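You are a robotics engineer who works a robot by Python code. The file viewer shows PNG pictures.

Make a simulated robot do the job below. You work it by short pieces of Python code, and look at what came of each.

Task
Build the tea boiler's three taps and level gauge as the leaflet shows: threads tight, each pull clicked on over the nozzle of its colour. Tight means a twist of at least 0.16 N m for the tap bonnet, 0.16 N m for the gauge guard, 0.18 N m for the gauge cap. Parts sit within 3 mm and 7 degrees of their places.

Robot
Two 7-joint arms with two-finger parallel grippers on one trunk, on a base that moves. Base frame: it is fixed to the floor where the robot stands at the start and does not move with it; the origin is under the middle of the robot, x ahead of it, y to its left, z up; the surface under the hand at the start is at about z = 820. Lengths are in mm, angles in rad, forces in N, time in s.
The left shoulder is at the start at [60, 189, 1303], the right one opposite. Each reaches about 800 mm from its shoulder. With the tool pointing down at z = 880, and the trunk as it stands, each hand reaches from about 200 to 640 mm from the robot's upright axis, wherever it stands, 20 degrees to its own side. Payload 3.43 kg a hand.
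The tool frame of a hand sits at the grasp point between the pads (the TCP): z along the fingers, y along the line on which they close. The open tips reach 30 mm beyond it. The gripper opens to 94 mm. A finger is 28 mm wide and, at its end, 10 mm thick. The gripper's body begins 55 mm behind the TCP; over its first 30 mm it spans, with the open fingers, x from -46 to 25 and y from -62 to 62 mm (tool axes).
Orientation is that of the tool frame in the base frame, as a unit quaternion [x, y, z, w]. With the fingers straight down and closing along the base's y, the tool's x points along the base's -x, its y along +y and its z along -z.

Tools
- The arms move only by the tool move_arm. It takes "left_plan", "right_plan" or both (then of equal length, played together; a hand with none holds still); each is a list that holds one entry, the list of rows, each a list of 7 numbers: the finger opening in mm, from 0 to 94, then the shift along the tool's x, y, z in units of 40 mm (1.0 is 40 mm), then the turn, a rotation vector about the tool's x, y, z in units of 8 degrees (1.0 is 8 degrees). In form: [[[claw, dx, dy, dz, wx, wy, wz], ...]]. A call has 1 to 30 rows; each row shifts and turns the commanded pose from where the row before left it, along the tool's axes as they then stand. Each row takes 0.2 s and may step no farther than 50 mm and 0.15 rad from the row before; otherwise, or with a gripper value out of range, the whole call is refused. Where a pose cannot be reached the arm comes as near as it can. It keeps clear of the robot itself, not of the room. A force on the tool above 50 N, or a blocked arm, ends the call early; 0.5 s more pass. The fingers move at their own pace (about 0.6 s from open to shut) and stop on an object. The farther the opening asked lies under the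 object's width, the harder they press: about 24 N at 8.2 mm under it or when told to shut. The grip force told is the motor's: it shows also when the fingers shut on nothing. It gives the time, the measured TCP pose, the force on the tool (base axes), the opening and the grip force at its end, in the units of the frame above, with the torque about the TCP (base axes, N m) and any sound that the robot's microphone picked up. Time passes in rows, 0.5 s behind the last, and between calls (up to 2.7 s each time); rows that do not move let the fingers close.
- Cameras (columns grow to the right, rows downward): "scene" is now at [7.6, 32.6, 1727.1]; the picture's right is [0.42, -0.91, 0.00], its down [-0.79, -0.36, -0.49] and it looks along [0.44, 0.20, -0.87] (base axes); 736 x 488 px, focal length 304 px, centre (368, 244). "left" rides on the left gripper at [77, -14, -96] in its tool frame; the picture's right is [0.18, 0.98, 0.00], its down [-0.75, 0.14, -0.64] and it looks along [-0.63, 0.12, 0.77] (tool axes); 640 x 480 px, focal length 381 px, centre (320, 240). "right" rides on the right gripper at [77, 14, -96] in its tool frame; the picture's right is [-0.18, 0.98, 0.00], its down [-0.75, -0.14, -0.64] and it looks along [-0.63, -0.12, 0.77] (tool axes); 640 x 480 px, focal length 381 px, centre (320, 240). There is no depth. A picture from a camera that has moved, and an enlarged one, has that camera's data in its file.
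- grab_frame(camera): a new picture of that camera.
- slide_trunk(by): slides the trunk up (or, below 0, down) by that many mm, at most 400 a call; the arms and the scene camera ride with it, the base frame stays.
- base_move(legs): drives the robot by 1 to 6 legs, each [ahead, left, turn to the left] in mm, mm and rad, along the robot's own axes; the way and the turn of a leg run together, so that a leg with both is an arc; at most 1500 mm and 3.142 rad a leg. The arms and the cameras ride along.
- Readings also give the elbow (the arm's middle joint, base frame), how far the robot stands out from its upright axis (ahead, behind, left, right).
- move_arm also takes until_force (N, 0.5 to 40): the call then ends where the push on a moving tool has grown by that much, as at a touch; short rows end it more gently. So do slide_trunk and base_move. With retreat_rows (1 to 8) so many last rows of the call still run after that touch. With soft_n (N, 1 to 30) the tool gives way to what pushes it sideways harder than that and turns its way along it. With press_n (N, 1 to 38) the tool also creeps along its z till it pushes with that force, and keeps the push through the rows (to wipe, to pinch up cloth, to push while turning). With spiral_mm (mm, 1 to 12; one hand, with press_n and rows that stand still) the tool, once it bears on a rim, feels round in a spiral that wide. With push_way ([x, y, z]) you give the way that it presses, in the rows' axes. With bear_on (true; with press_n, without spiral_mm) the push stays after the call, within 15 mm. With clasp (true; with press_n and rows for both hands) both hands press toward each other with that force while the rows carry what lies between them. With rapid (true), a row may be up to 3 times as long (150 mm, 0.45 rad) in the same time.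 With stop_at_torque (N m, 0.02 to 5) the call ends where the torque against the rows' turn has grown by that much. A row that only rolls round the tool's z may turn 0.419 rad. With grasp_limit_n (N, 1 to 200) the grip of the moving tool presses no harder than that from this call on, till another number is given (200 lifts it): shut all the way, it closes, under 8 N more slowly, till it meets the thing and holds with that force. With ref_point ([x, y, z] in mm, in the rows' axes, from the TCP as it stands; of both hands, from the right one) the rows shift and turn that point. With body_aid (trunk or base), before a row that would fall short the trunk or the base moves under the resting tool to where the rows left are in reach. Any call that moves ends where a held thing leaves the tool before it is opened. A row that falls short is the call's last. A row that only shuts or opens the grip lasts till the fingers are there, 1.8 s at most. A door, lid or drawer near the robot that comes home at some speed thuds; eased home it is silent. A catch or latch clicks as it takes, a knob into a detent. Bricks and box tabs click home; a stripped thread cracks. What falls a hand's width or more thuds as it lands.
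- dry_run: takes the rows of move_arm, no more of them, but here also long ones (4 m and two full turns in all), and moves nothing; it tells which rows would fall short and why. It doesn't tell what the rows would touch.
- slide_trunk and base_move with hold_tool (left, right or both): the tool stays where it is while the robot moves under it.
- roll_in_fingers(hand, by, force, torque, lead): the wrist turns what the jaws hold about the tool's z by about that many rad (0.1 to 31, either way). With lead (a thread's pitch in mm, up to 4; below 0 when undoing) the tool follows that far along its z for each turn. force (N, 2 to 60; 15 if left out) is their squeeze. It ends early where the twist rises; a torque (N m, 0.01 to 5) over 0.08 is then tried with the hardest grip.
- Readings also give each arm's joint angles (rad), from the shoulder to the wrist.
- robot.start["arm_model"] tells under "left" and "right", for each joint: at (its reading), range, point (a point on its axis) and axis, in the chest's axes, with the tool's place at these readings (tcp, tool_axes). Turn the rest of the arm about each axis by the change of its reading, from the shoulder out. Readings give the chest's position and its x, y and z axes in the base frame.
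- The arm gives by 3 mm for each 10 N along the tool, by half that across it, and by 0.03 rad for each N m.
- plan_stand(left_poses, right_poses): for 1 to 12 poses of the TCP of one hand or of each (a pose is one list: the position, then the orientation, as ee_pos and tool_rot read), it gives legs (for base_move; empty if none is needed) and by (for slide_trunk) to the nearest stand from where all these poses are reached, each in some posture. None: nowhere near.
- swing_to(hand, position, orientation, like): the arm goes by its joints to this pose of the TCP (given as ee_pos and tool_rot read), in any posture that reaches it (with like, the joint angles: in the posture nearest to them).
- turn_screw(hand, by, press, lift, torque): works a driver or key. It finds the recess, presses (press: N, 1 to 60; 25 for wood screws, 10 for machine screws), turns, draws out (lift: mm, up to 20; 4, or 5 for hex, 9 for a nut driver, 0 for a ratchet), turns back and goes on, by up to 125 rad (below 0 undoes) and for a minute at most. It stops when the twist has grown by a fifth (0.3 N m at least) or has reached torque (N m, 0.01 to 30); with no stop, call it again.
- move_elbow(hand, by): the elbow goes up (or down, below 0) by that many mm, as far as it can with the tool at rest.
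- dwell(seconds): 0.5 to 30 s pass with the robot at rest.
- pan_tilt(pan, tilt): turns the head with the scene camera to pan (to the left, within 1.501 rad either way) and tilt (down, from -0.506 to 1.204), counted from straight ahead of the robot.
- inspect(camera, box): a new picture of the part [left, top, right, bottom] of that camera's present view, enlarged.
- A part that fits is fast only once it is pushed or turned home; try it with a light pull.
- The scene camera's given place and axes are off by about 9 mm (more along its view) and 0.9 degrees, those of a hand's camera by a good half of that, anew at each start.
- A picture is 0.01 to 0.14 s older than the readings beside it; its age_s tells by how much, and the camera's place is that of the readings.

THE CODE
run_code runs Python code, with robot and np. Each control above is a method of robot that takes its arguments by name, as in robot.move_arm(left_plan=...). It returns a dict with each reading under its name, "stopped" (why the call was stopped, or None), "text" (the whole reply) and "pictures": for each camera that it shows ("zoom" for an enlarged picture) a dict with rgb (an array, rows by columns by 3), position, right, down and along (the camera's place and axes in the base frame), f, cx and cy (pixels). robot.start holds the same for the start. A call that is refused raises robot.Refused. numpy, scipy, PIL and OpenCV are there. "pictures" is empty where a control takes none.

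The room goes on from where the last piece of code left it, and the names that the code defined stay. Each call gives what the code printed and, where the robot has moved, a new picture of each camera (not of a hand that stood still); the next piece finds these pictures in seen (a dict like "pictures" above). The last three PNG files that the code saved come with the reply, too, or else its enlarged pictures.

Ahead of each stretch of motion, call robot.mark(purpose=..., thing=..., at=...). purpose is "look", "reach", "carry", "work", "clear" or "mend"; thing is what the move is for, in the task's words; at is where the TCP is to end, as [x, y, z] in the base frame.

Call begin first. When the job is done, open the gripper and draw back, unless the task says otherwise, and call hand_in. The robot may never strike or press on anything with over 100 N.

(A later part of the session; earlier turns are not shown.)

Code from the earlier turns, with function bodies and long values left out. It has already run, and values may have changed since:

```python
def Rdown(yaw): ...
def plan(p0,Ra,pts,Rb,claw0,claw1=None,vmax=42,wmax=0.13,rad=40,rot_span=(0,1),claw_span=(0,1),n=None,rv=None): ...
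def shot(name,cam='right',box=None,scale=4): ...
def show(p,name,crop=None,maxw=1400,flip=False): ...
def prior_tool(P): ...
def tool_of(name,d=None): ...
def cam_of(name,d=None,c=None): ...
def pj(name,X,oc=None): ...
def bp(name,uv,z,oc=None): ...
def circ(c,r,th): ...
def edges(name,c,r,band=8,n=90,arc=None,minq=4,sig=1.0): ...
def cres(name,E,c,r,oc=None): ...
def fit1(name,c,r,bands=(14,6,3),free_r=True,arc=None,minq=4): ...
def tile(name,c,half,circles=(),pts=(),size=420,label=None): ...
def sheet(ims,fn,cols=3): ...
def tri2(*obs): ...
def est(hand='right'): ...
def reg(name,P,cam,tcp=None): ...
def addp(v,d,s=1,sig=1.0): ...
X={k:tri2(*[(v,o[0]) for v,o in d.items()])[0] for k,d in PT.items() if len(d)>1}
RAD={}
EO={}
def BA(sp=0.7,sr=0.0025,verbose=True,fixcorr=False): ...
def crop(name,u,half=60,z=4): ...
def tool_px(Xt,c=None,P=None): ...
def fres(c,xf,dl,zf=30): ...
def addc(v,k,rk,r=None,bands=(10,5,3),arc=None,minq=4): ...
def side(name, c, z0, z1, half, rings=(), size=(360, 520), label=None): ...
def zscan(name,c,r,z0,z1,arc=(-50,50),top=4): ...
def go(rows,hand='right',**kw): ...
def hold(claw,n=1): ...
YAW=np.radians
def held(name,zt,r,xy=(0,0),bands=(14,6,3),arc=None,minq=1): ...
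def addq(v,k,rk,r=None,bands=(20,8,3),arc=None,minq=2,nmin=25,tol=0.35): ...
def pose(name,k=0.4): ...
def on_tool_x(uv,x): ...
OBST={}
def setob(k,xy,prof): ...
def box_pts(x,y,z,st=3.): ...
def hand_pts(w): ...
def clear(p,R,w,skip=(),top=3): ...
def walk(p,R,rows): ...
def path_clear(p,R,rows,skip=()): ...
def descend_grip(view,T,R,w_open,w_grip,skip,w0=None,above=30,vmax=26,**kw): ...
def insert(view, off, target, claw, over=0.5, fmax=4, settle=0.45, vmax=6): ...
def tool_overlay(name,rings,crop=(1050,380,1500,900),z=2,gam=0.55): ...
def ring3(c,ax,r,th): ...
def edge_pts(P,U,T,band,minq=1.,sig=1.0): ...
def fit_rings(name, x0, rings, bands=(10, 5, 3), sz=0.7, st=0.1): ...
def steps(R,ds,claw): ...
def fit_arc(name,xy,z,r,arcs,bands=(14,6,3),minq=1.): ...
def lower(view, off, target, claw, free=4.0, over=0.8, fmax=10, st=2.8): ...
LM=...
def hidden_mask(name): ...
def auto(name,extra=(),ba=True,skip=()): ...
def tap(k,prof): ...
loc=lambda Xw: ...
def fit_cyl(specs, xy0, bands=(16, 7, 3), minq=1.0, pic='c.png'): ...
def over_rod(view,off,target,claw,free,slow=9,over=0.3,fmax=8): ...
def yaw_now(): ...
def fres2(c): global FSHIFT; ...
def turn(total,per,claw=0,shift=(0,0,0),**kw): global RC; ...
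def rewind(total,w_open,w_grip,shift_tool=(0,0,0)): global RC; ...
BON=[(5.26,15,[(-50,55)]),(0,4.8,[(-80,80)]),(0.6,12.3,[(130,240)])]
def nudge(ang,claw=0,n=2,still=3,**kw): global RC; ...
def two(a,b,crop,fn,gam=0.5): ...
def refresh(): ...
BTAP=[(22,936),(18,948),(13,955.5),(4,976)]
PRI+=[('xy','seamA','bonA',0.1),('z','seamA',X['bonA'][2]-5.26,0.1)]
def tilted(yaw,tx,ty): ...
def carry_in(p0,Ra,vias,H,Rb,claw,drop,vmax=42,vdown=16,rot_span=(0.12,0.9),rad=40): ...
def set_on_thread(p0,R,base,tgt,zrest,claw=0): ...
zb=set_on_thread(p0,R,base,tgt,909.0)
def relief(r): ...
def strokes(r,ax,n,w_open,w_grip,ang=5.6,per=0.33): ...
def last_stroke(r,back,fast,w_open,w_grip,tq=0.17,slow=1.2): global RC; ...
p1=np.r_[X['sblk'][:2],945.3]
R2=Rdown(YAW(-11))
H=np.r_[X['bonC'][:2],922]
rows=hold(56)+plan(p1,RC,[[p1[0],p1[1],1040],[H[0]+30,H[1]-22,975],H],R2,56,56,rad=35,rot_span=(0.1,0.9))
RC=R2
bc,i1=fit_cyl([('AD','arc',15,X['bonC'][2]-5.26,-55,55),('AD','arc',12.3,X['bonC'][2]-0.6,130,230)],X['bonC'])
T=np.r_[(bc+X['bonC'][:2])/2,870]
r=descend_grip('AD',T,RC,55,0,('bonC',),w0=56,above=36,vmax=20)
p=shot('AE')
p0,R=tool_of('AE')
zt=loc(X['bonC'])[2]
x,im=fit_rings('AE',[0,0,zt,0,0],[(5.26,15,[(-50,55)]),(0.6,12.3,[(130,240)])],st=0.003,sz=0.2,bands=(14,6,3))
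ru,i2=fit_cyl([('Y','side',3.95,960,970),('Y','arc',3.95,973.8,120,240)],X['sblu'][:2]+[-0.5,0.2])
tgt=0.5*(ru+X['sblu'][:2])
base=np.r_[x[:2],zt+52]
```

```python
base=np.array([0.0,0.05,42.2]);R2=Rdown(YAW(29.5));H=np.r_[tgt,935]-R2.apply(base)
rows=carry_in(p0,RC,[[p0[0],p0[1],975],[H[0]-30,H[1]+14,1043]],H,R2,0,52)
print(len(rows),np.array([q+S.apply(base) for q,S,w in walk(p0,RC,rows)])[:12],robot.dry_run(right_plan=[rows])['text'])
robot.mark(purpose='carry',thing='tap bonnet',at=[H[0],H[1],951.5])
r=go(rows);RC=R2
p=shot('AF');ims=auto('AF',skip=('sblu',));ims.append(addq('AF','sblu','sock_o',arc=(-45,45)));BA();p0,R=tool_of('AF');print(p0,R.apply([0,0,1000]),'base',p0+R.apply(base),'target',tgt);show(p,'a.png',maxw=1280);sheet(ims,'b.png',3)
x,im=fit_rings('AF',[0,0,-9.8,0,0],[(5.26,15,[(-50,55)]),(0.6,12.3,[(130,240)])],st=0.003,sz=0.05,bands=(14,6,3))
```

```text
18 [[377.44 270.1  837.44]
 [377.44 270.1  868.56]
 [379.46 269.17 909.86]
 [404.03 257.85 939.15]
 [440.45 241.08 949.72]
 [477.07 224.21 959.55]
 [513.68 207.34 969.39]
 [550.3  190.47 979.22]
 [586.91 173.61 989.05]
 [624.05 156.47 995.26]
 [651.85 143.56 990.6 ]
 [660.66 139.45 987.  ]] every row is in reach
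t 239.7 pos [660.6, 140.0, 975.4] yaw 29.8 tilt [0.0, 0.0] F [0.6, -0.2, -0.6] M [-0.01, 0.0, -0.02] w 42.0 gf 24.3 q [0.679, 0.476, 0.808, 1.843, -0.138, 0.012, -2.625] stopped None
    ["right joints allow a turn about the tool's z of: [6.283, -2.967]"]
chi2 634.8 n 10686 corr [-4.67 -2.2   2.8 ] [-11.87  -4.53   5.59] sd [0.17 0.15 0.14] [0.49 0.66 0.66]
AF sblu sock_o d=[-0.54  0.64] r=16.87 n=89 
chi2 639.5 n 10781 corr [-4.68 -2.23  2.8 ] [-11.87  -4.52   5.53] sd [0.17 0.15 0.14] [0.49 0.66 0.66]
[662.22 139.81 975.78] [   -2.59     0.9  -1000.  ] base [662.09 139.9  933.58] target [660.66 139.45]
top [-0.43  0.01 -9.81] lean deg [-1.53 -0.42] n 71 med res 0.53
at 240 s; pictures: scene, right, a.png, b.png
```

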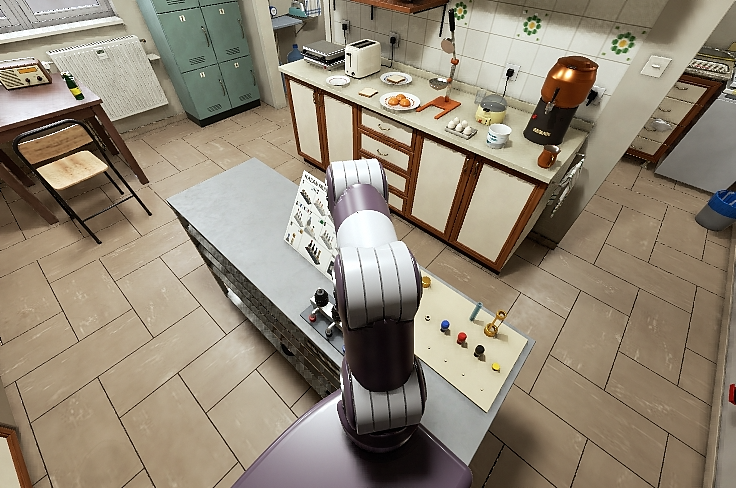

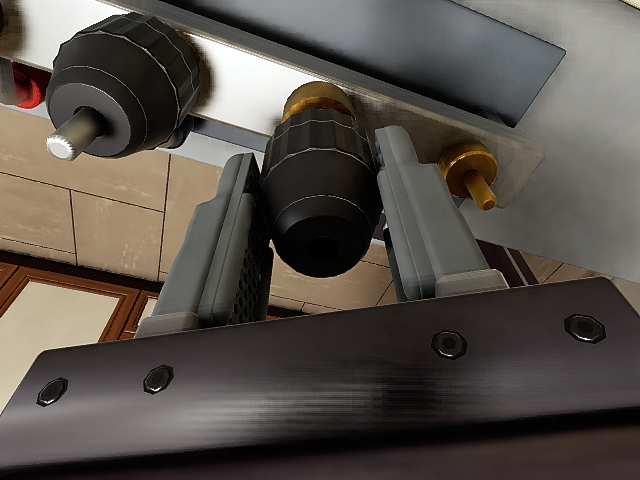

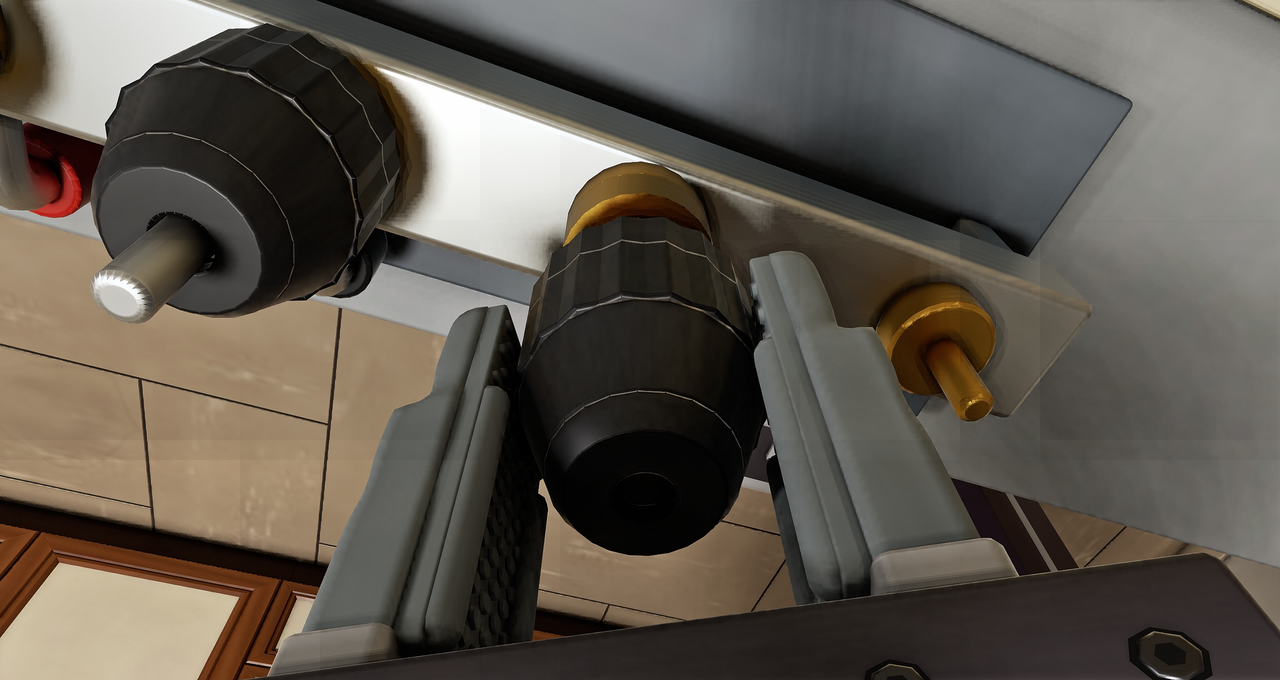

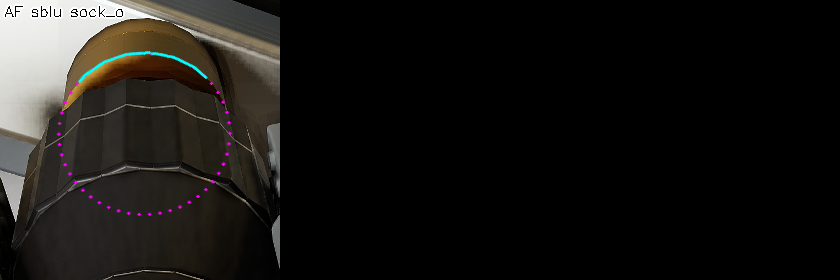

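```python
RAD['seam_o']=15.0
for k in ('red','blk','blu'):
    X['m'+k]=np.r_[X['s'+k][:2],949.8];PRI+=[('xy','m'+k,'s'+k,0.1),('z','m'+k,949.8,0.25)]
def addarc(v,k,rk,arc,bands=(14,6,3),minq=1.5):
    c,_=fit_cyl([(v,'arc',RAD[rk],X[k][2],arc[0],arc[1])],X[k],bands=bands);c=np.r_[c,X[k][2]]
    E=edges(v,c,RAD[rk],3,n=40,arc=arc,minq=minq);e=np.abs(cres(v,E,c,RAD[rk]));E=E[e<0.2];print(v,k,c[:2]-X[k][:2],len(E))
    if len(E)>15 and np.linalg.norm(c[:2]-X[k][:2])<2.5: EO[(v,k,rk)]=E
addarc('AF','mblk','seam_o',(-60,60));addarc('AA','mred','seam_o',(-60,60));BA()
p0,R=tool_of('AF');base=np.array([0.3,0.05,41.5]);print(p0,'base',p0+R.apply(base),X['mblk'],X['mred'],RAD['seam_o'])
zb=set_on_thread(p0,R,base,tgt,909.0)
assert zb<910.8
robot.mark(purpose='work',thing='tap bonnet',at=[661,139.3,945])
r=turn(5.6,0.3,press_n=5,stop_at_torque=0.13)
p=shot('AG');ims=auto('AG',skip=('sblu',));p0,R=tool_of('AG');show(p,'a.png',maxw=1280)
x,im=fit_rings('AG',[0,0,-10.5,0,0],BON,st=0.005,sz=3,bands=(14,6,3));print(p0,'top',p0+R.apply(x[:3]))
```

```text
cyl [661.21  64.28] n 20 med 0.37
AF mblk [ 0.08 -0.09] 39
cyl [661.37 -10.71] n 20 med 0.70
AA mred [ 0.11 -0.15] 40
chi2 655.5 n 10878 corr [-4.67 -2.23  2.82] [-11.9   -4.54   5.53] sd [0.16 0.15 0.14] [0.49 0.65 0.66]
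[662.23 139.81 975.71] base [661.85 139.75 934.21] [661.13  64.37 949.82] [661.24 -10.63 949.86] 14.972433046459246
t 242.6 pos [662.0, 139.7, 949.0] yaw 29.8 tilt [-0.003, 0.0034] F [1.8, 0.0, -1.6] M [0.03, -0.01, 0.02] w 42.0 gf 23.5 q [0.681, 0.468, 0.984, 1.669, -0.206, 0.021, -2.559] stopped stopped in row 10 (right hand): the force on the tool changed by as much as was asked; the commanded pose now lies on the row's line, as far along as the tool got
    ["right joints allow a turn about the tool's z of: [6.283, -2.967]", "stopped in row 10 (right hand): the force on the tool changed by as much as was asked; the commanded pose now lies on the row's line, as far along as the tool got"]
base at 907.5
t 246.8 pos [661.6, 139.9, 948.5] yaw 69.2 tilt [-0.0039, 0.0022] F [3.1, -2.6, 3.6] M [0.0, -0.08, 0.04] w 42.0 gf 24.6 q [0.686, 0.499, 0.946, 1.693, 2.314, -0.002, 0.513] stopped None
    ["right joints allow a turn about the tool's z of: [2.967, -6.283]"]
chi2 655.5 n 10878 corr [-4.67 -2.23  2.82] [-11.9   -4.54   5.53] sd [0.16 0.15 0.14] [0.49 0.65 0.66]
top [  0.34   0.06 -10.78] lean deg [-0.01 -0.42] n 122 med res 0.62
[661.36 139.89 948.12] top [661.21 139.61 958.9 ]
at 247 s; pictures: scene, right, a.png
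```

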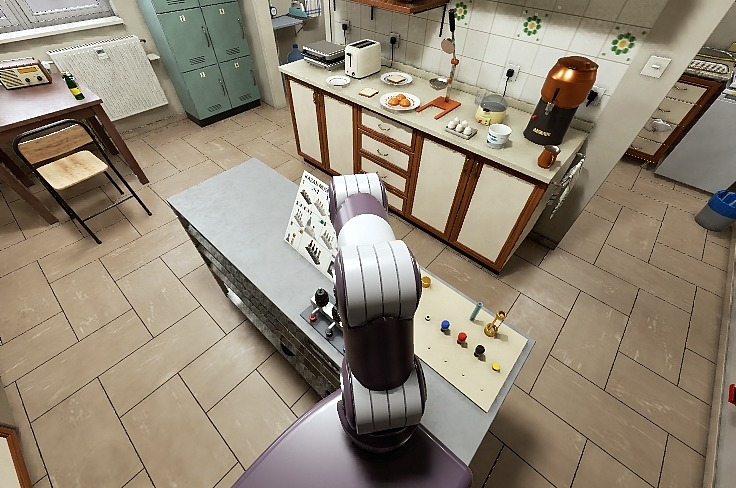

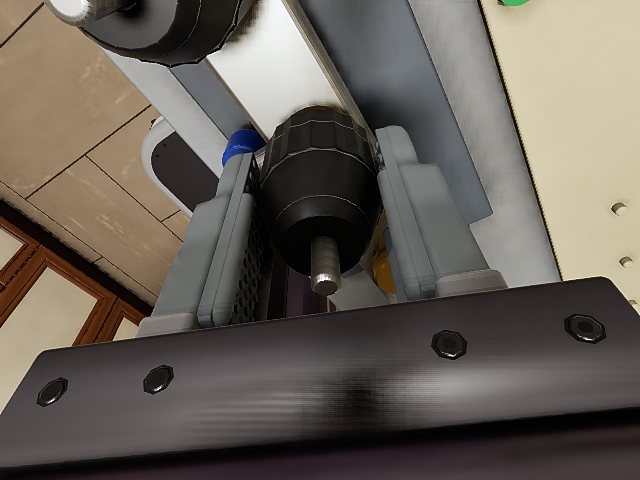

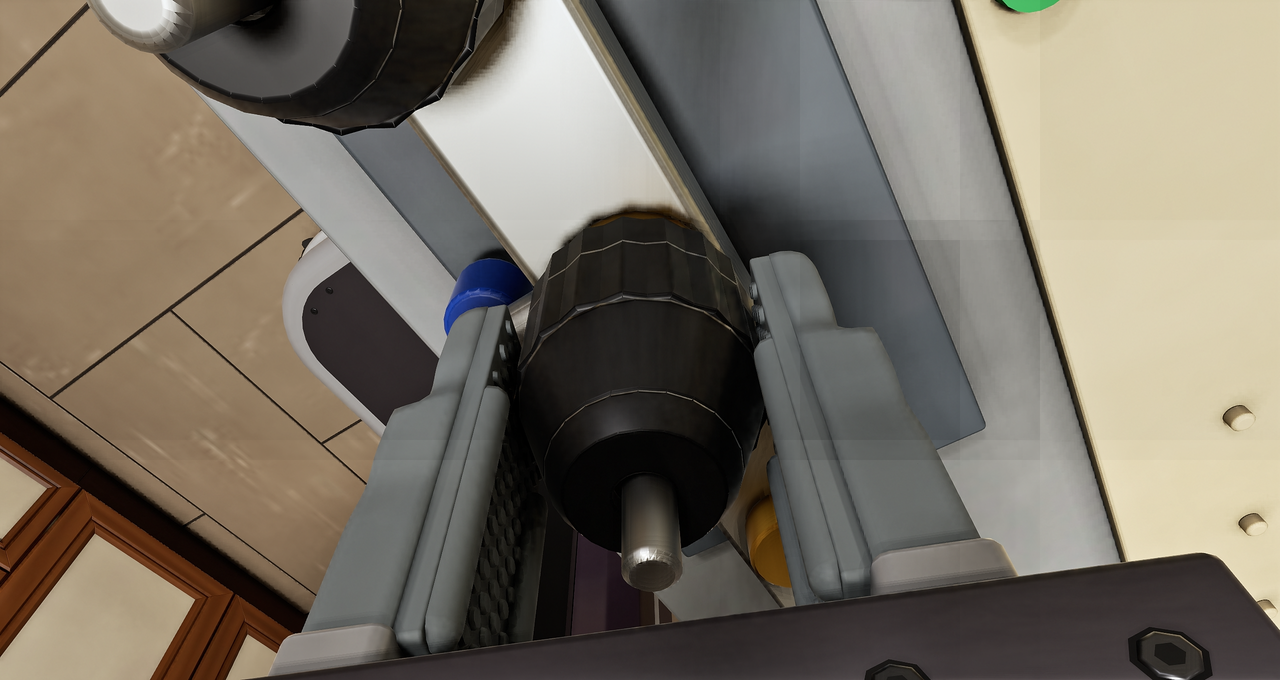

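```python
r=strokes(r,[x[0],0,0],2,53,34);assert r['stopped'] is None
r=last_stroke(r,5.5,1.3,53,34)
assert r['stopped']
r=nudge(0.09,claw=34)
p=shot('AH');p0,R=tool_of('AH');show(p,'a.png',maxw=1280)
x,im=fit_rings('AH',[0,0,x[2],0,0],BON,st=0.005,sz=3,bands=(14,6,3));print(p0,'top',p0+R.apply(x[:3]))
sheet([side(v,X[k],815,890,20,[(876.2,8),(828,8)]) for v,k in (('AD','red'),('Q','blu'),('I','blk'),('Z2','blu'))],'c.png',4)
```

```text
t 251.3 pos [661.2, 139.5, 948.5] yaw 29.7 tilt [-0.0019, -0.0005] F [-0.1, -1.1, 2.9] M [-0.06, 0.02, 0.05] w 42.2 gf 19.4 q [0.684, 0.497, 0.948, 1.693, -0.688, 0.002, -2.077] stopped None
    ["right joints allow a turn about the tool's z of: [6.283, -2.967]"]
t 255.2 pos [660.8, 138.2, 946.6] yaw 68.5 tilt [0.0, 0.0] F [-1.1, -1.2, 5.9] M [0.0, -0.04, 0.03] w 42.2 gf 19.3 q [0.684, 0.506, 0.948, 1.686, 1.908, 0.002, 0.934] stopped None
    ["right joints allow a turn about the tool's z of: [2.967, -6.283]"]
t 259.8 pos [661.0, 138.6, 946.8] yaw 29.8 tilt [0.0014, 0.0024] F [0.3, -0.9, 1.0] M [0.16, 0.02, 0.02] w 42.6 gf 19.8 q [0.684, 0.517, 0.929, 1.698, -1.007, 0.0, -1.763] stopped None
    ["right joints allow a turn about the tool's z of: [6.283, -2.967]"]
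t 263.7 pos [660.6, 140.0, 944.7] yaw 68.7 tilt [-0.0017, -0.0011] F [0.3, 1.0, 4.6] M [0.01, -0.01, 0.04] w 42.6 gf 19.7 q [0.684, 0.503, 0.963, 1.672, 1.705, 0.0, 1.133] stopped None
    ["right joints allow a turn about the tool's z of: [2.967, -6.283]"]
t 268.4 pos [661.7, 139.0, 945.6] yaw 24.4 tilt [-0.0067, 0.0026] F [-1.2, -1.5, 1.9] M [0.05, 0.1, -0.04] w 41.6 gf 23.8 q [0.682, 0.499, 0.962, 1.677, -1.1, 0.003, -1.573] stopped None
    ["right joints allow a turn about the tool's z of: [6.283, -3.142]"]
t 271.1 pos [661.9, 139.3, 945.2] yaw -77.9 tilt [-0.0003, 0.0028] F [1.5, 0.0, -0.3] M [-0.04, 0.0, -0.16] w 41.7 gf 23.7 q [0.682, 0.497, 0.967, 1.67, -0.225, 0.009, -0.661] stopped stopped in row 11 (right hand): the torque grew by the amount asked; the commanded pose is now the measured one
    ["right joints allow a turn about the tool's z of: [6.283, -4.887]", 'stopped in row 11 (right hand): the torque grew by the amount asked; the commanded pose is now the measured one']
turned 1.7851981964959998
t 272.1 pos [661.9, 139.3, 945.1] yaw -82.5 tilt [0.0011, 0.0043] F [-1.0, -2.0, 2.1] M [-0.05, -0.01, 0.23] w 41.7 gf 23.0 q [0.682, 0.49, 0.977, 1.663, -0.188, 0.01, -0.618] stopped None
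    ["right joints allow a turn about the tool's z of: [6.283, -5.061]"]
top [ 0.11 -0.04 -9.75] lean deg [ 0.58 -0.02] n 88 med res 0.79
[660.91 139.12 945.58] top [660.86 139.18 955.33]
at 272 s; pictures: scene, right, a.png, c.png
```

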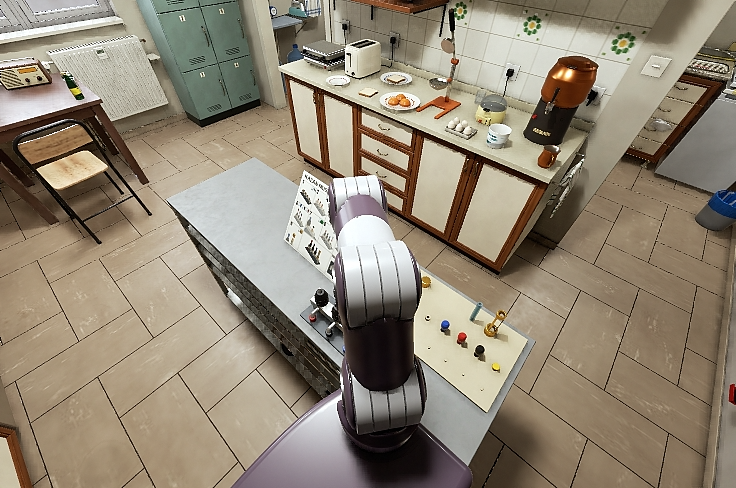

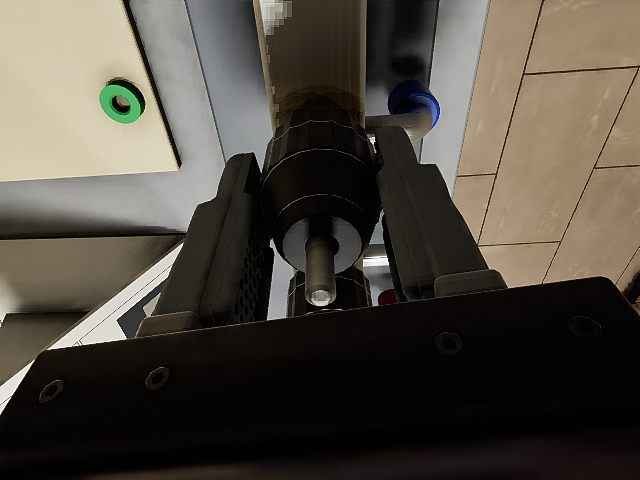

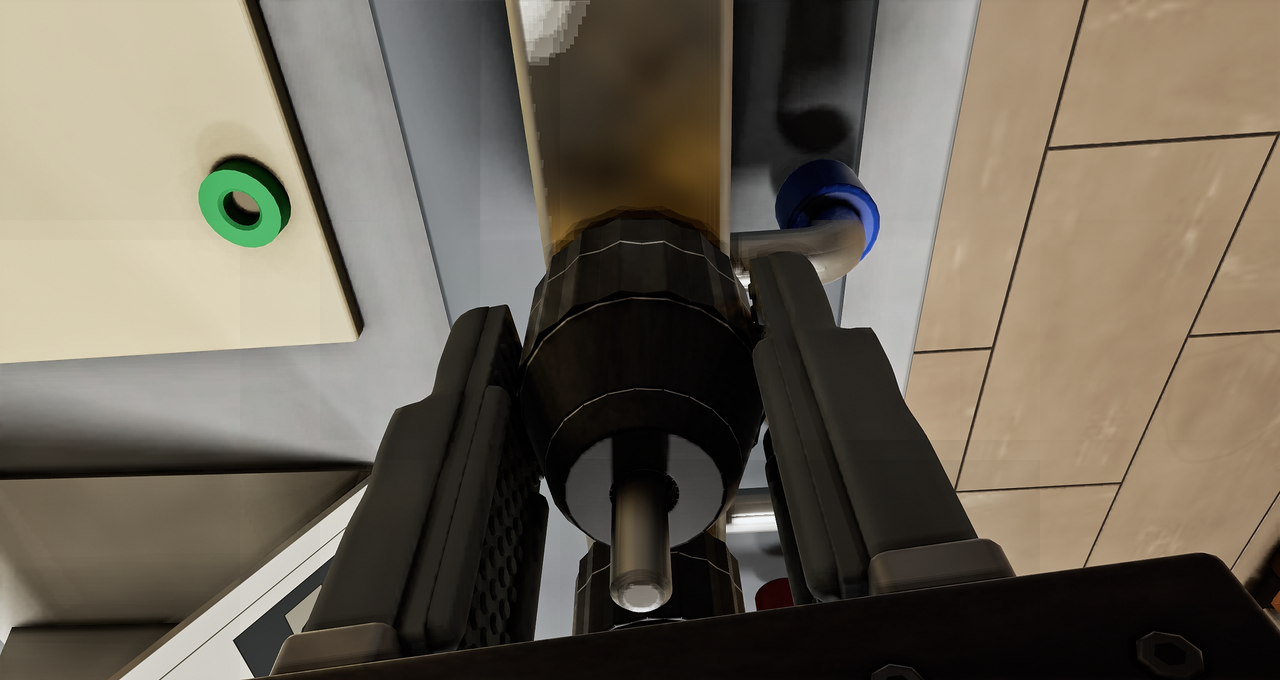

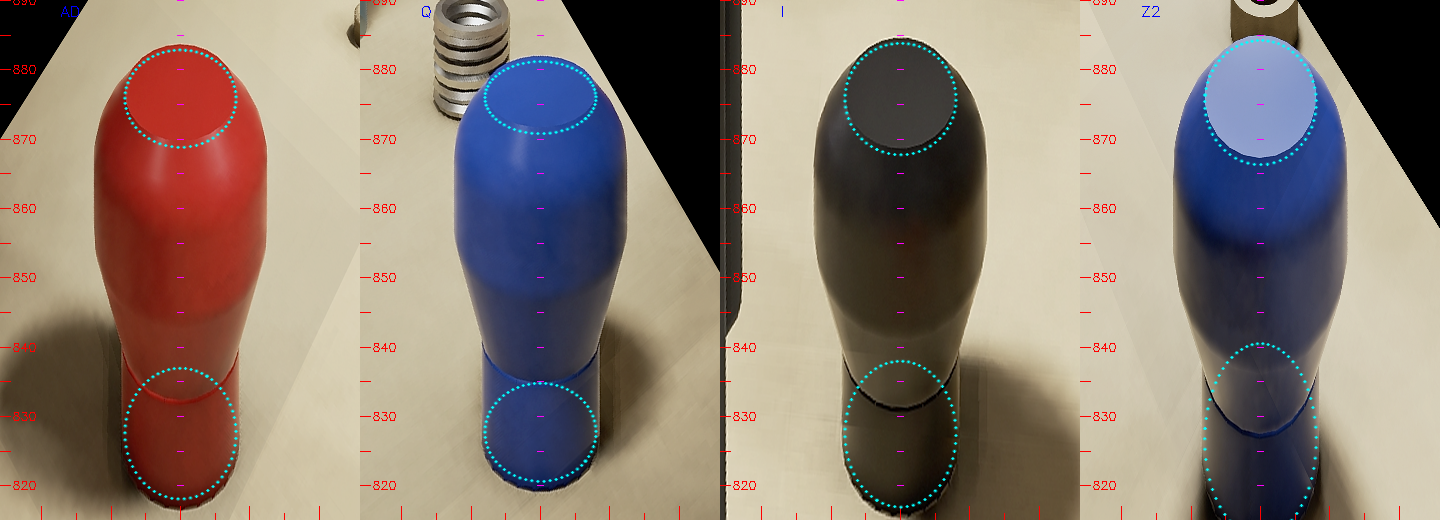

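```python
setob('sblu',X['sblu'],BTAP);LM.pop('sblu');refresh()
for y in (-100,-115,-130,-150): print(y,[clear(np.r_[X[k][:2],878],Rdown(YAW(y)),36,(k,),2) for k in ('red','blk','blu')])
r=go([[34.,0,0,0,0,0,0.06/np.radians(8)]]+hold(34)+hold(54))
p1=np.r_[X['sblu'][:2],945.0];RC=tilted(yaw_now(),-0.001,0.003)
R2=Rdown(YAW(-115));H=np.r_[X['red'][:2],925]
rows=plan(p1,RC,[[p1[0],p1[1],1040],[H[0]+25,H[1]-28,985],H],R2,54,37,rad=35,rot_span=(0.15,0.9),claw_span=(0.3,0.9))
print(len(rows),sorted(clear(q,S,w,(),1)[0] for q,S,w in walk(p1,RC,rows)[1:])[:3],robot.dry_run(right_plan=[rows])['text'])
robot.mark(purpose='reach',thing='red pull',at=H.tolist())
r=go(rows);RC=R2
p=shot('AI');print(H,prior_tool(p)[0]);show(p,'a.png',maxw=1280)
ims=auto('AI');sheet(ims,'b.png',4);p0,R=tool_of('AI');print(X['red'],p0,R.apply([0,0,1000]))
```

```text
-100 [[(22.4, 'body', 'tube'), (25.9, 'body', 'guard')], [(17.1, 'body', 'guard'), (32.7, 'fing', 'red')], [(32.6, 'fing', 'red'), (33.4, 'body', 'tube')]]
-115 [[(13.2, 'body', 'tube'), (27.3, 'fing', 'blk')], [(8.4, 'body', 'guard'), (27.3, 'fing', 'red')], [(27.3, 'fing', 'red'), (32.2, 'fing', 'stem1')]]
-130 [[(16.2, 'body', 'tube'), (18.9, 'fing', 'blk')], [(6.8, 'body', 'guard'), (18.9, 'fing', 'red')], [(18.9, 'fing', 'red'), (25.6, 'fing', 'stem1')]]
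-150 [[(8.8, 'fing', 'blk'), (8.8, 'fing', 'blu')], [(8.8, 'fing', 'red'), (18.3, 'fing', 'yel')], [(8.8, 'fing', 'red'), (21.0, 'fing', 'stem1')]]
t 273.0 pos [660.9, 139.1, 945.9] yaw -85.9 tilt [-0.0016, 0.0042] F [0.0, -0.1, 0.3] M [-0.05, 0.01, 0.03] w 53.6 gf 0.0 q [0.682, 0.485, 0.988, 1.656, -0.161, 0.016, -0.585] stopped None
    ["right joints allow a turn about the tool's z of: [6.283, -5.061]"]
13 [(11.1, 'fing', 'sblu'), (19.8, 'fing', 'red'), (26.9, 'fing', 'sblu')] every row is in reach
t 276.8 pos [446.2, 379.0, 925.0] yaw -115.4 tilt [0.0028, -0.0006] F [0.3, 0.0, -0.8] M [-0.01, 0.04, 0.02] w 36.2 gf 0.1 q [1.641, 0.848, 0.646, 1.368, 0.005, 0.281, -1.196] stopped None
    ["right joints allow a turn about the tool's z of: [4.189, -1.745]"]
[445.13 376.71 925.  ] [445.65 378.58 924.99]
AI red pull_t d=[0.64 1.19] r=7.92 n=89 
AI blk pull_t d=[0.55 0.97] r=7.91 n=68 
chi2 660.5 n 11041 corr [-4.69 -2.22  2.82] [-11.9   -4.5    5.65] sd [0.16 0.15 0.14] [0.49 0.65 0.65]
[445.17 376.75 877.04] [445.26 377.72 925.58] [   3.88   -0.1  -999.99]
at 277 s; pictures: scene, right, a.png, b.png
```

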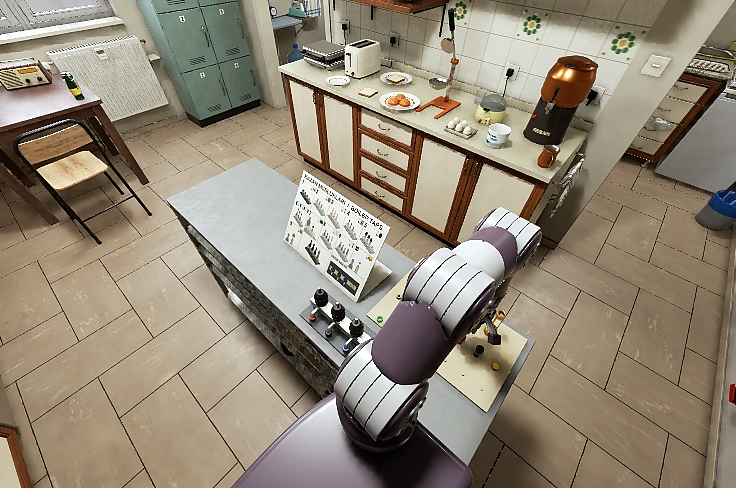

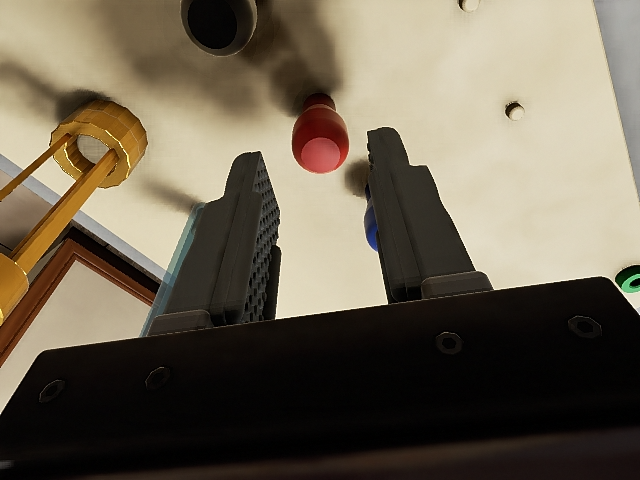

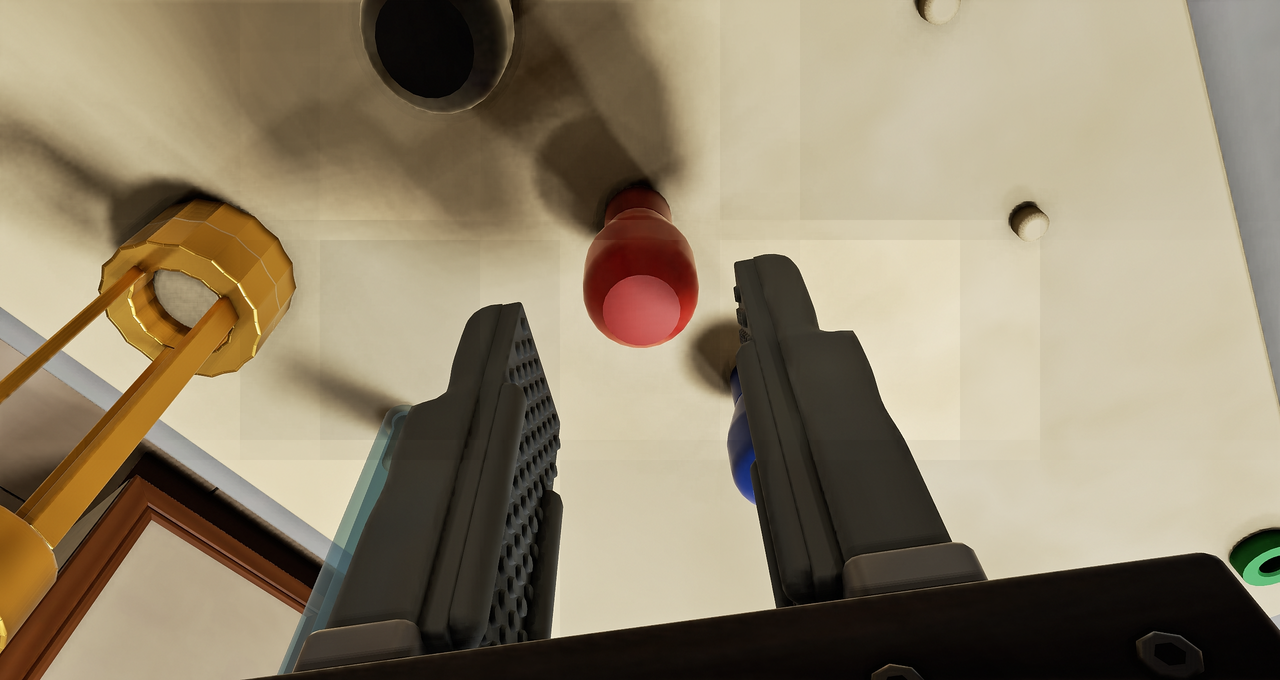

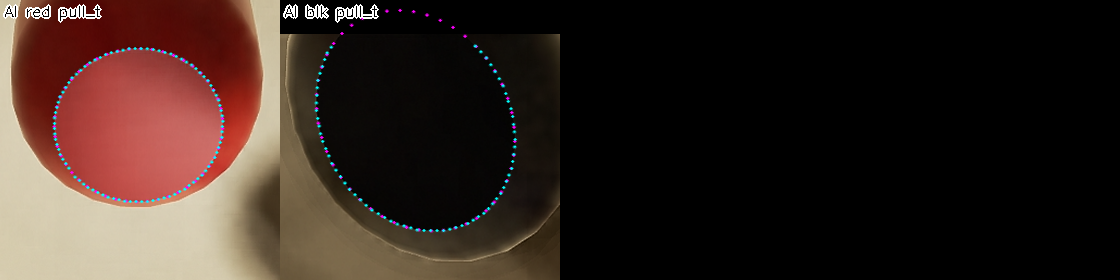

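```python
RC=tilted(YAW(-115.4),0.002,0);R2=Rdown(YAW(-115.4))
T=np.r_[X['red'][:2],879]
r=descend_grip('AI',T,R2,35,0,('red',),w0=37,above=32,vmax=20);RC=R2
assert 22<r['right_grip_width']<27
OBST.pop('red');LM.pop('red')
rr,i2=fit_cyl([('AA','side',3.95,961,970),('AA','arc',3.95,973.8,120,240)],X['sred'][:2]);print(X['sred'])
R2=Rdown(YAW(-135));H=np.r_[rr,980.5+51.7]
rows=plan(T,RC,[[T[0],T[1],960],[600,90,1050],[H[0]-6,H[1]+9,1050],H],R2,0,rad=35,rot_span=(0.2,0.9))
print(len(rows),path_clear(T,RC,rows),robot.dry_run(right_plan=[rows])['text'])
robot.mark(purpose='carry',thing='red pull',at=[H[0],H[1],1012])
r=go(rows);RC=R2
p=shot('AJ');print(H,prior_tool(p)[0]);show(p,'a.png',maxw=1280)
ims=auto('AJ');addarc('AJ','mred','seam_o',(-60,60));addarc('AJ','mblk','seam_o',(-60,60));BA()
PULL=[(0,7.95,[(-60,60),(120,240)]),(49.7,8.5,[(-45,45)])]
x,im=fit_rings('AJ',[0,0,2,0,0],PULL[:1],st=0.003,sz=1.0,bands=(20,8,3));p0,R=tool_of('AJ')
print(p0,R.apply([0,0,1000]),'base',p0+R.apply(x[:3]+[0,0,49.7]),rr)
sheet([tool_overlay('AJ',[(x[:3],7.95),(x[:3]+[0,0,35.7],8.5),(x[:3]+[0,0,49.7],8.5),(loc(np.r_[rr,973.8]),3.95),(loc(np.r_[rr,955]),3.95)],(1080,330,1480,1030),z=2)],'c.png',1);sheet(i2,'b.png',1)
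```

```text
clearance [((13.4, 'body', 'tube'), 3), ((17.0, 'body', 'tube'), 2)]
t 278.8 pos [445.8, 375.8, 877.9] yaw -115.5 tilt [-0.0006, -0.0028] F [0.3, -0.2, 0.2] M [0.0, 0.02, -0.04] w 23.8 gf 24.2 q [1.637, 0.998, 0.646, 1.262, 0.003, 0.232, -1.19] stopped None
    ["right joints allow a turn about the tool's z of: [4.189, -1.745]"]
cyl [660.21 -10.61] n 44 med 0.46
[661.25 -10.58 912.97]
15 [((20.4, 'body', 'tube'), 0), ((26.2, 'fing', 'sred'), 14)] every row is in reach
t 282.8 pos [661.5, -10.3, 1030.6] yaw -134.9 tilt [-0.0008, 0.0018] F [0.1, -0.2, 0.0] M [0.0, 0.0, 0.0] w 23.8 gf 24.2 q [0.445, 0.588, 0.576, 1.504, -0.005, 0.473, 0.349] stopped None
    ["right joints allow a turn about the tool's z of: [2.618, -3.316]"]
[ 660.21  -10.61 1032.2 ] [ 661.02  -10.46 1030.93]
AJ green green_o d=[-0.47  0.15] r=10.44 n=88 
chi2 661.9 n 11135 corr [-4.69 -2.22  2.82] [-11.91  -4.49   5.68] sd [0.16 0.15 0.14] [0.49 0.64 0.65]
cyl [661.08 -10.42] n 20 med 0.46
AJ mred [-0.16  0.21] 38
cyl [660.94  64.56] n 11 med 0.16
AJ mblk [-0.18  0.19] 20
chi2 671.3 n 11193 corr [-4.7  -2.21  2.82] [-11.89  -4.47   5.7 ] sd [0.16 0.15 0.13] [0.48 0.64 0.65]
top [-0.15 -0.11  1.22] lean deg [-0.    0.01] n 78 med res 0.02
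[ 661.41  -10.76 1031.01] [  -0.52    4.71 -999.99] base [661.2  -10.56 980.08] [660.21 -10.61]
at 283 s; pictures: scene, right, a.png, c.png, b.png
```

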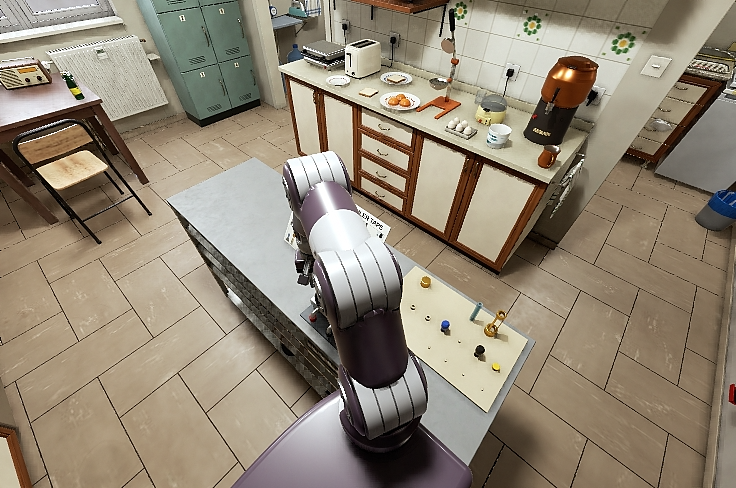

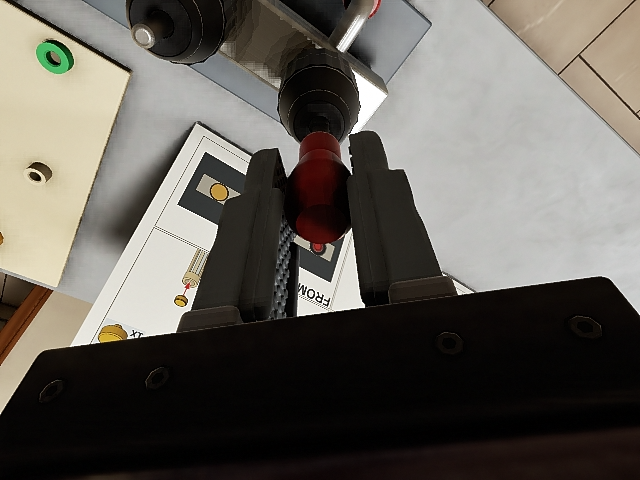

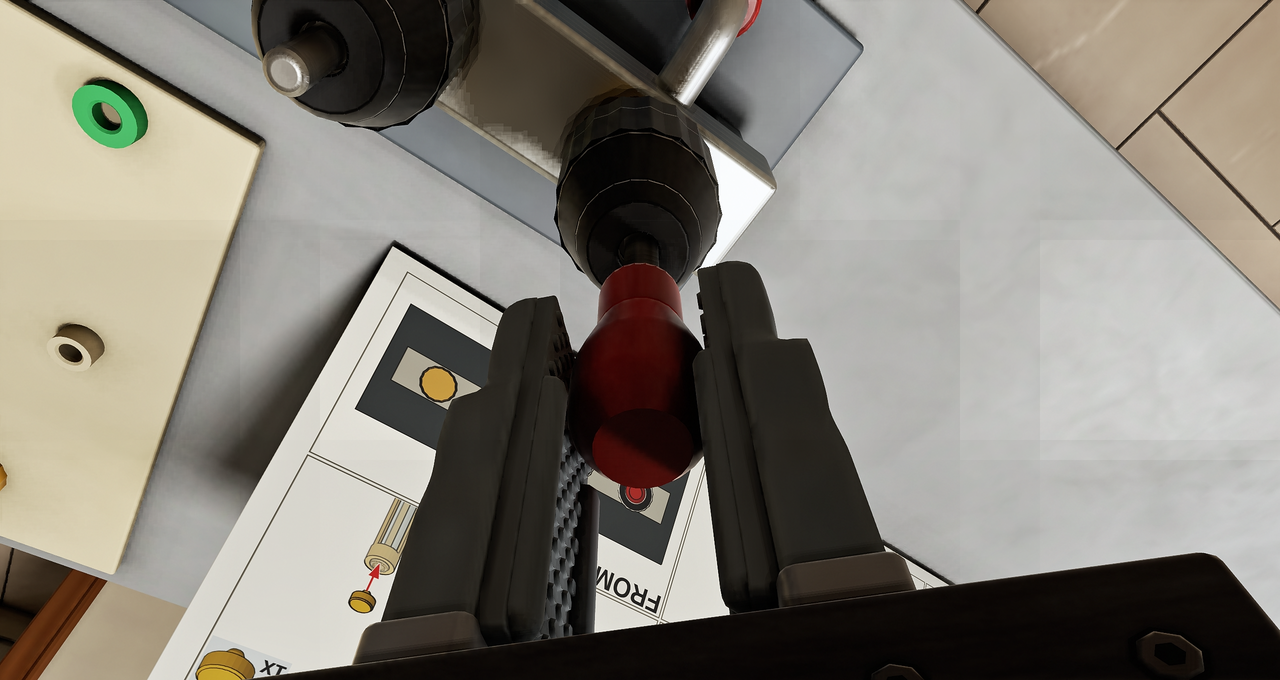

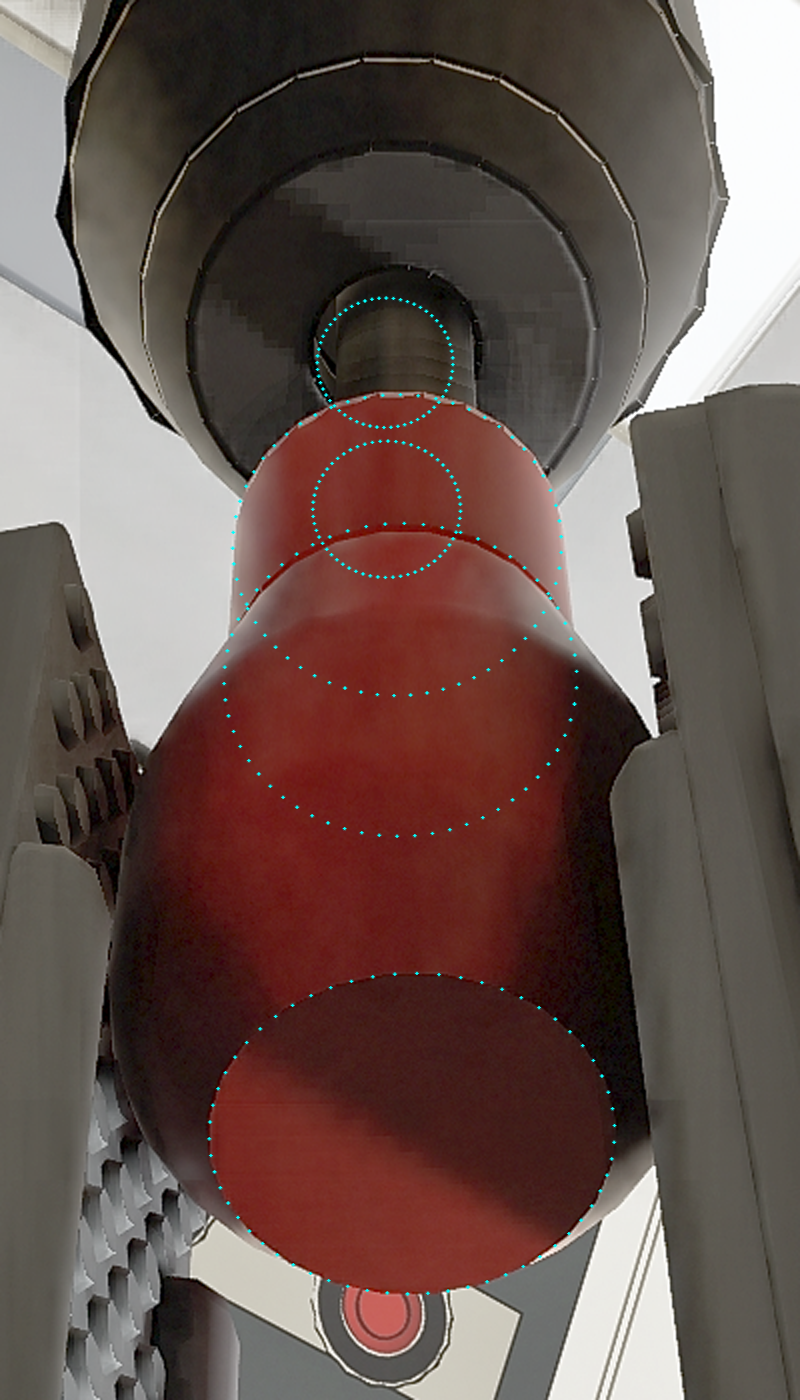

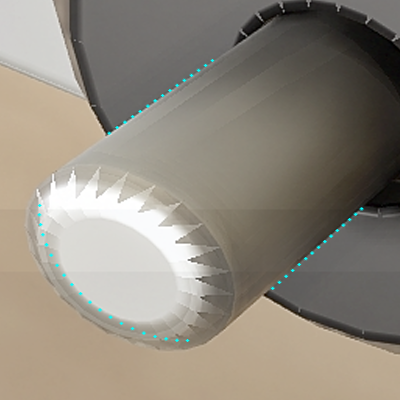

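```python
rr,i2=fit_cyl([('AA','side',3.95,961,971),('AJ','side',3.95,955.5,960)],[661.4,-11.2],bands=(10,5,3))
rb,i3=fit_cyl([('AF','side',3.95,962,971),('AJ','side',3.95,962,971),('AJ','arc',3.95,973.8,120,240),('AF','arc',3.95,973.8,120,240)],X['sblk'][:2],bands=(14,7,3))
sheet(i2+i3,'b.png',4);print(X['sred'],X['sblk'],'base',p0+R.apply(x[:3]+[0,0,49.7]))
```

```text
cyl [661.25 -11.27] n 57 med 0.70
cyl [660.37  64.82] n 94 med 1.56
[661.23 -10.56 912.98] [661.12  64.38 912.99] base [661.2  -10.56 980.08]
at 283 s; pictures: b.png
```

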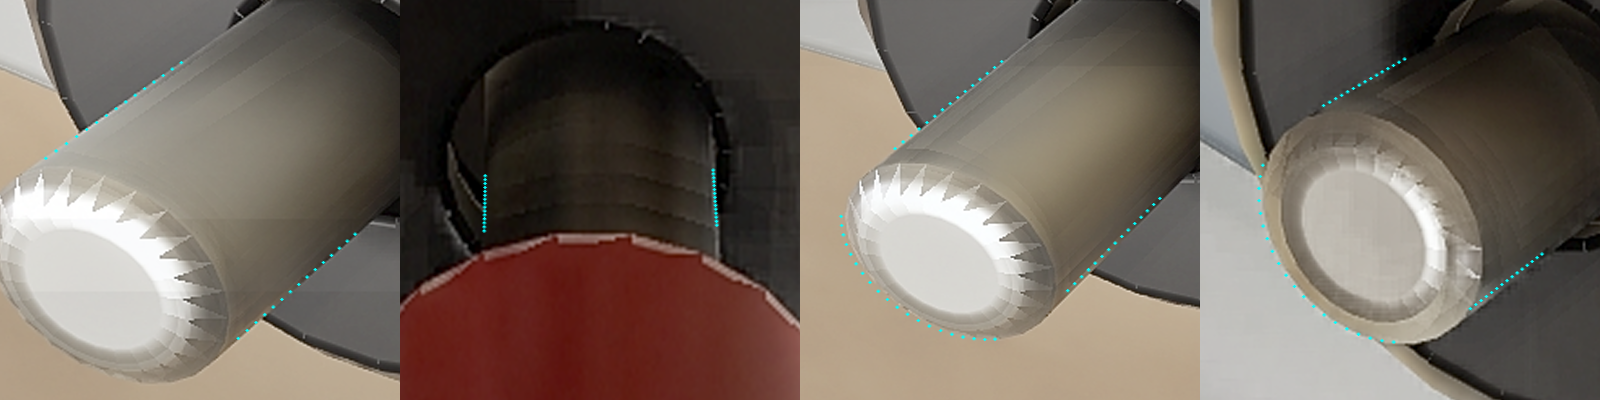

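```python
pb=x[:3]+[0,0,49.7]
robot.mark(purpose='carry',thing='red pull',at=[661.4,-11.4,1012])
r=go(steps(RC,[[0.05,-0.7,-1.5]]+[[0,0,-2]]*9,0),until_force=9);print('base at',r['right_ee_pos'][2]-pb[2])
```

```text
t 285.1 pos [661.0, -10.3, 1012.3] yaw -134.9 tilt [-0.0026, 0.0011] F [-0.1, 0.5, 1.2] M [0.03, 0.0, 0.0] w 23.8 gf 23.9 q [0.445, 0.637, 0.59, 1.478, -0.007, 0.438, 0.351] stopped None
    ["right joints allow a turn about the tool's z of: [2.618, -3.316]"]
base at 961.3772006195578
at 285 s; pictures: scene, right
```

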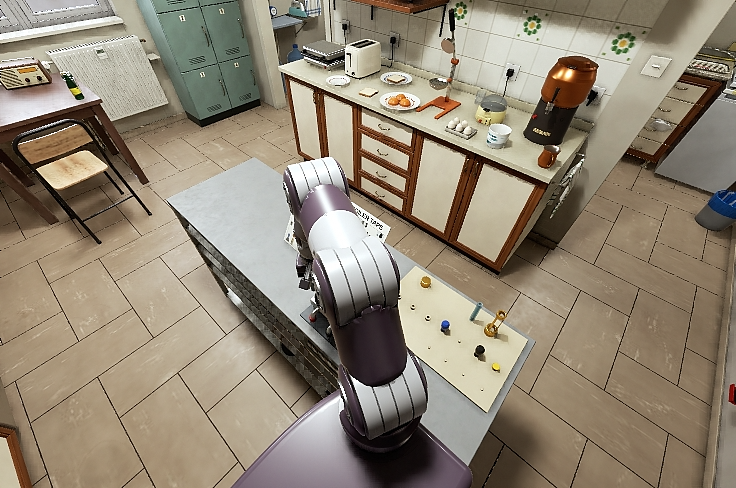

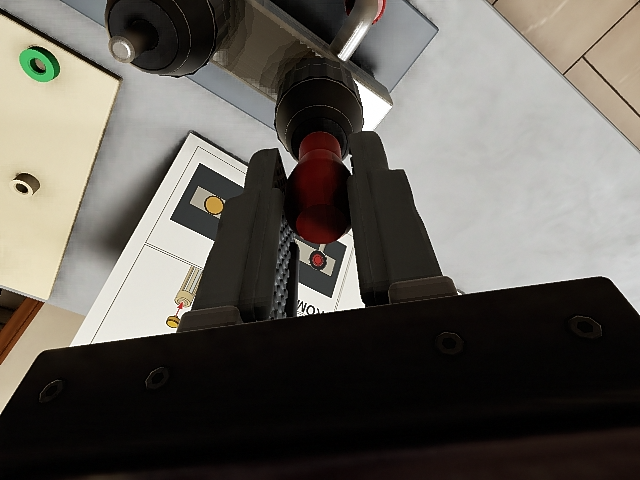

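```python
robot.mark(purpose='work',thing='red pull',at=[661.4,-11.4,1008])
r=go(steps(RC,[[0,0,-1.1]]*9,0),until_force=20);print('base at',r['right_ee_pos'][2]-pb[2]);print([k for k in r if 'sound' in k or 'heard' in k])
p=shot('AK');auto('AK');addarc('AK','mred','seam_o',(-60,60));BA()
x2,im=fit_rings('AK',x,PULL[:1],st=0.003,sz=2.0,bands=(14,6,3));p0,R=tool_of('AK');print('base',p0+R.apply(x2[:3]+[0,0,49.7]))
```

```text
t 287.7 pos [661.6, -12.3, 1010.2] yaw -134.9 tilt [0.0003, 0.0045] F [-0.4, 0.2, 2.2] M [0.03, 0.02, 0.01] w 23.8 gf 25.2 q [0.443, 0.642, 0.586, 1.473, -0.007, 0.443, 0.353] stopped stopped in row 9 (right hand): the force on the tool changed by as much as was asked; the commanded pose now lies on the row's line, as far along as the tool got
    ["right joints allow a turn about the tool's z of: [2.618, -3.316]", 'heard: snap', "stopped in row 9 (right hand): the force on the tool changed by as much as was asked; the commanded pose now lies on the row's line, as far along as the tool got"]
base at 959.2772006195579
['heard']
AK green green_o d=[ 0.06 -0.6 ] r=10.43 n=88 
chi2 672.8 n 11287 corr [-4.7  -2.21  2.81] [-11.87  -4.44   5.71] sd [0.16 0.15 0.13] [0.48 0.63 0.64]
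cyl [661.36 -10.51] n 20 med 0.46
AK mred [0.14 0.11] 40
chi2 676.1 n 11327 corr [-4.7  -2.21  2.81] [-11.89  -4.43   5.71] sd [0.16 0.15 0.13] [0.48 0.63 0.64]
top [-0.05 -0.08  1.09] lean deg [-0.    0.02] n 80 med res 0.03
base [661.53 -11.2  960.07]
at 288 s; pictures: scene, 1049_zoom.png, 1050_zoom.png, 1051_zoom.png
```

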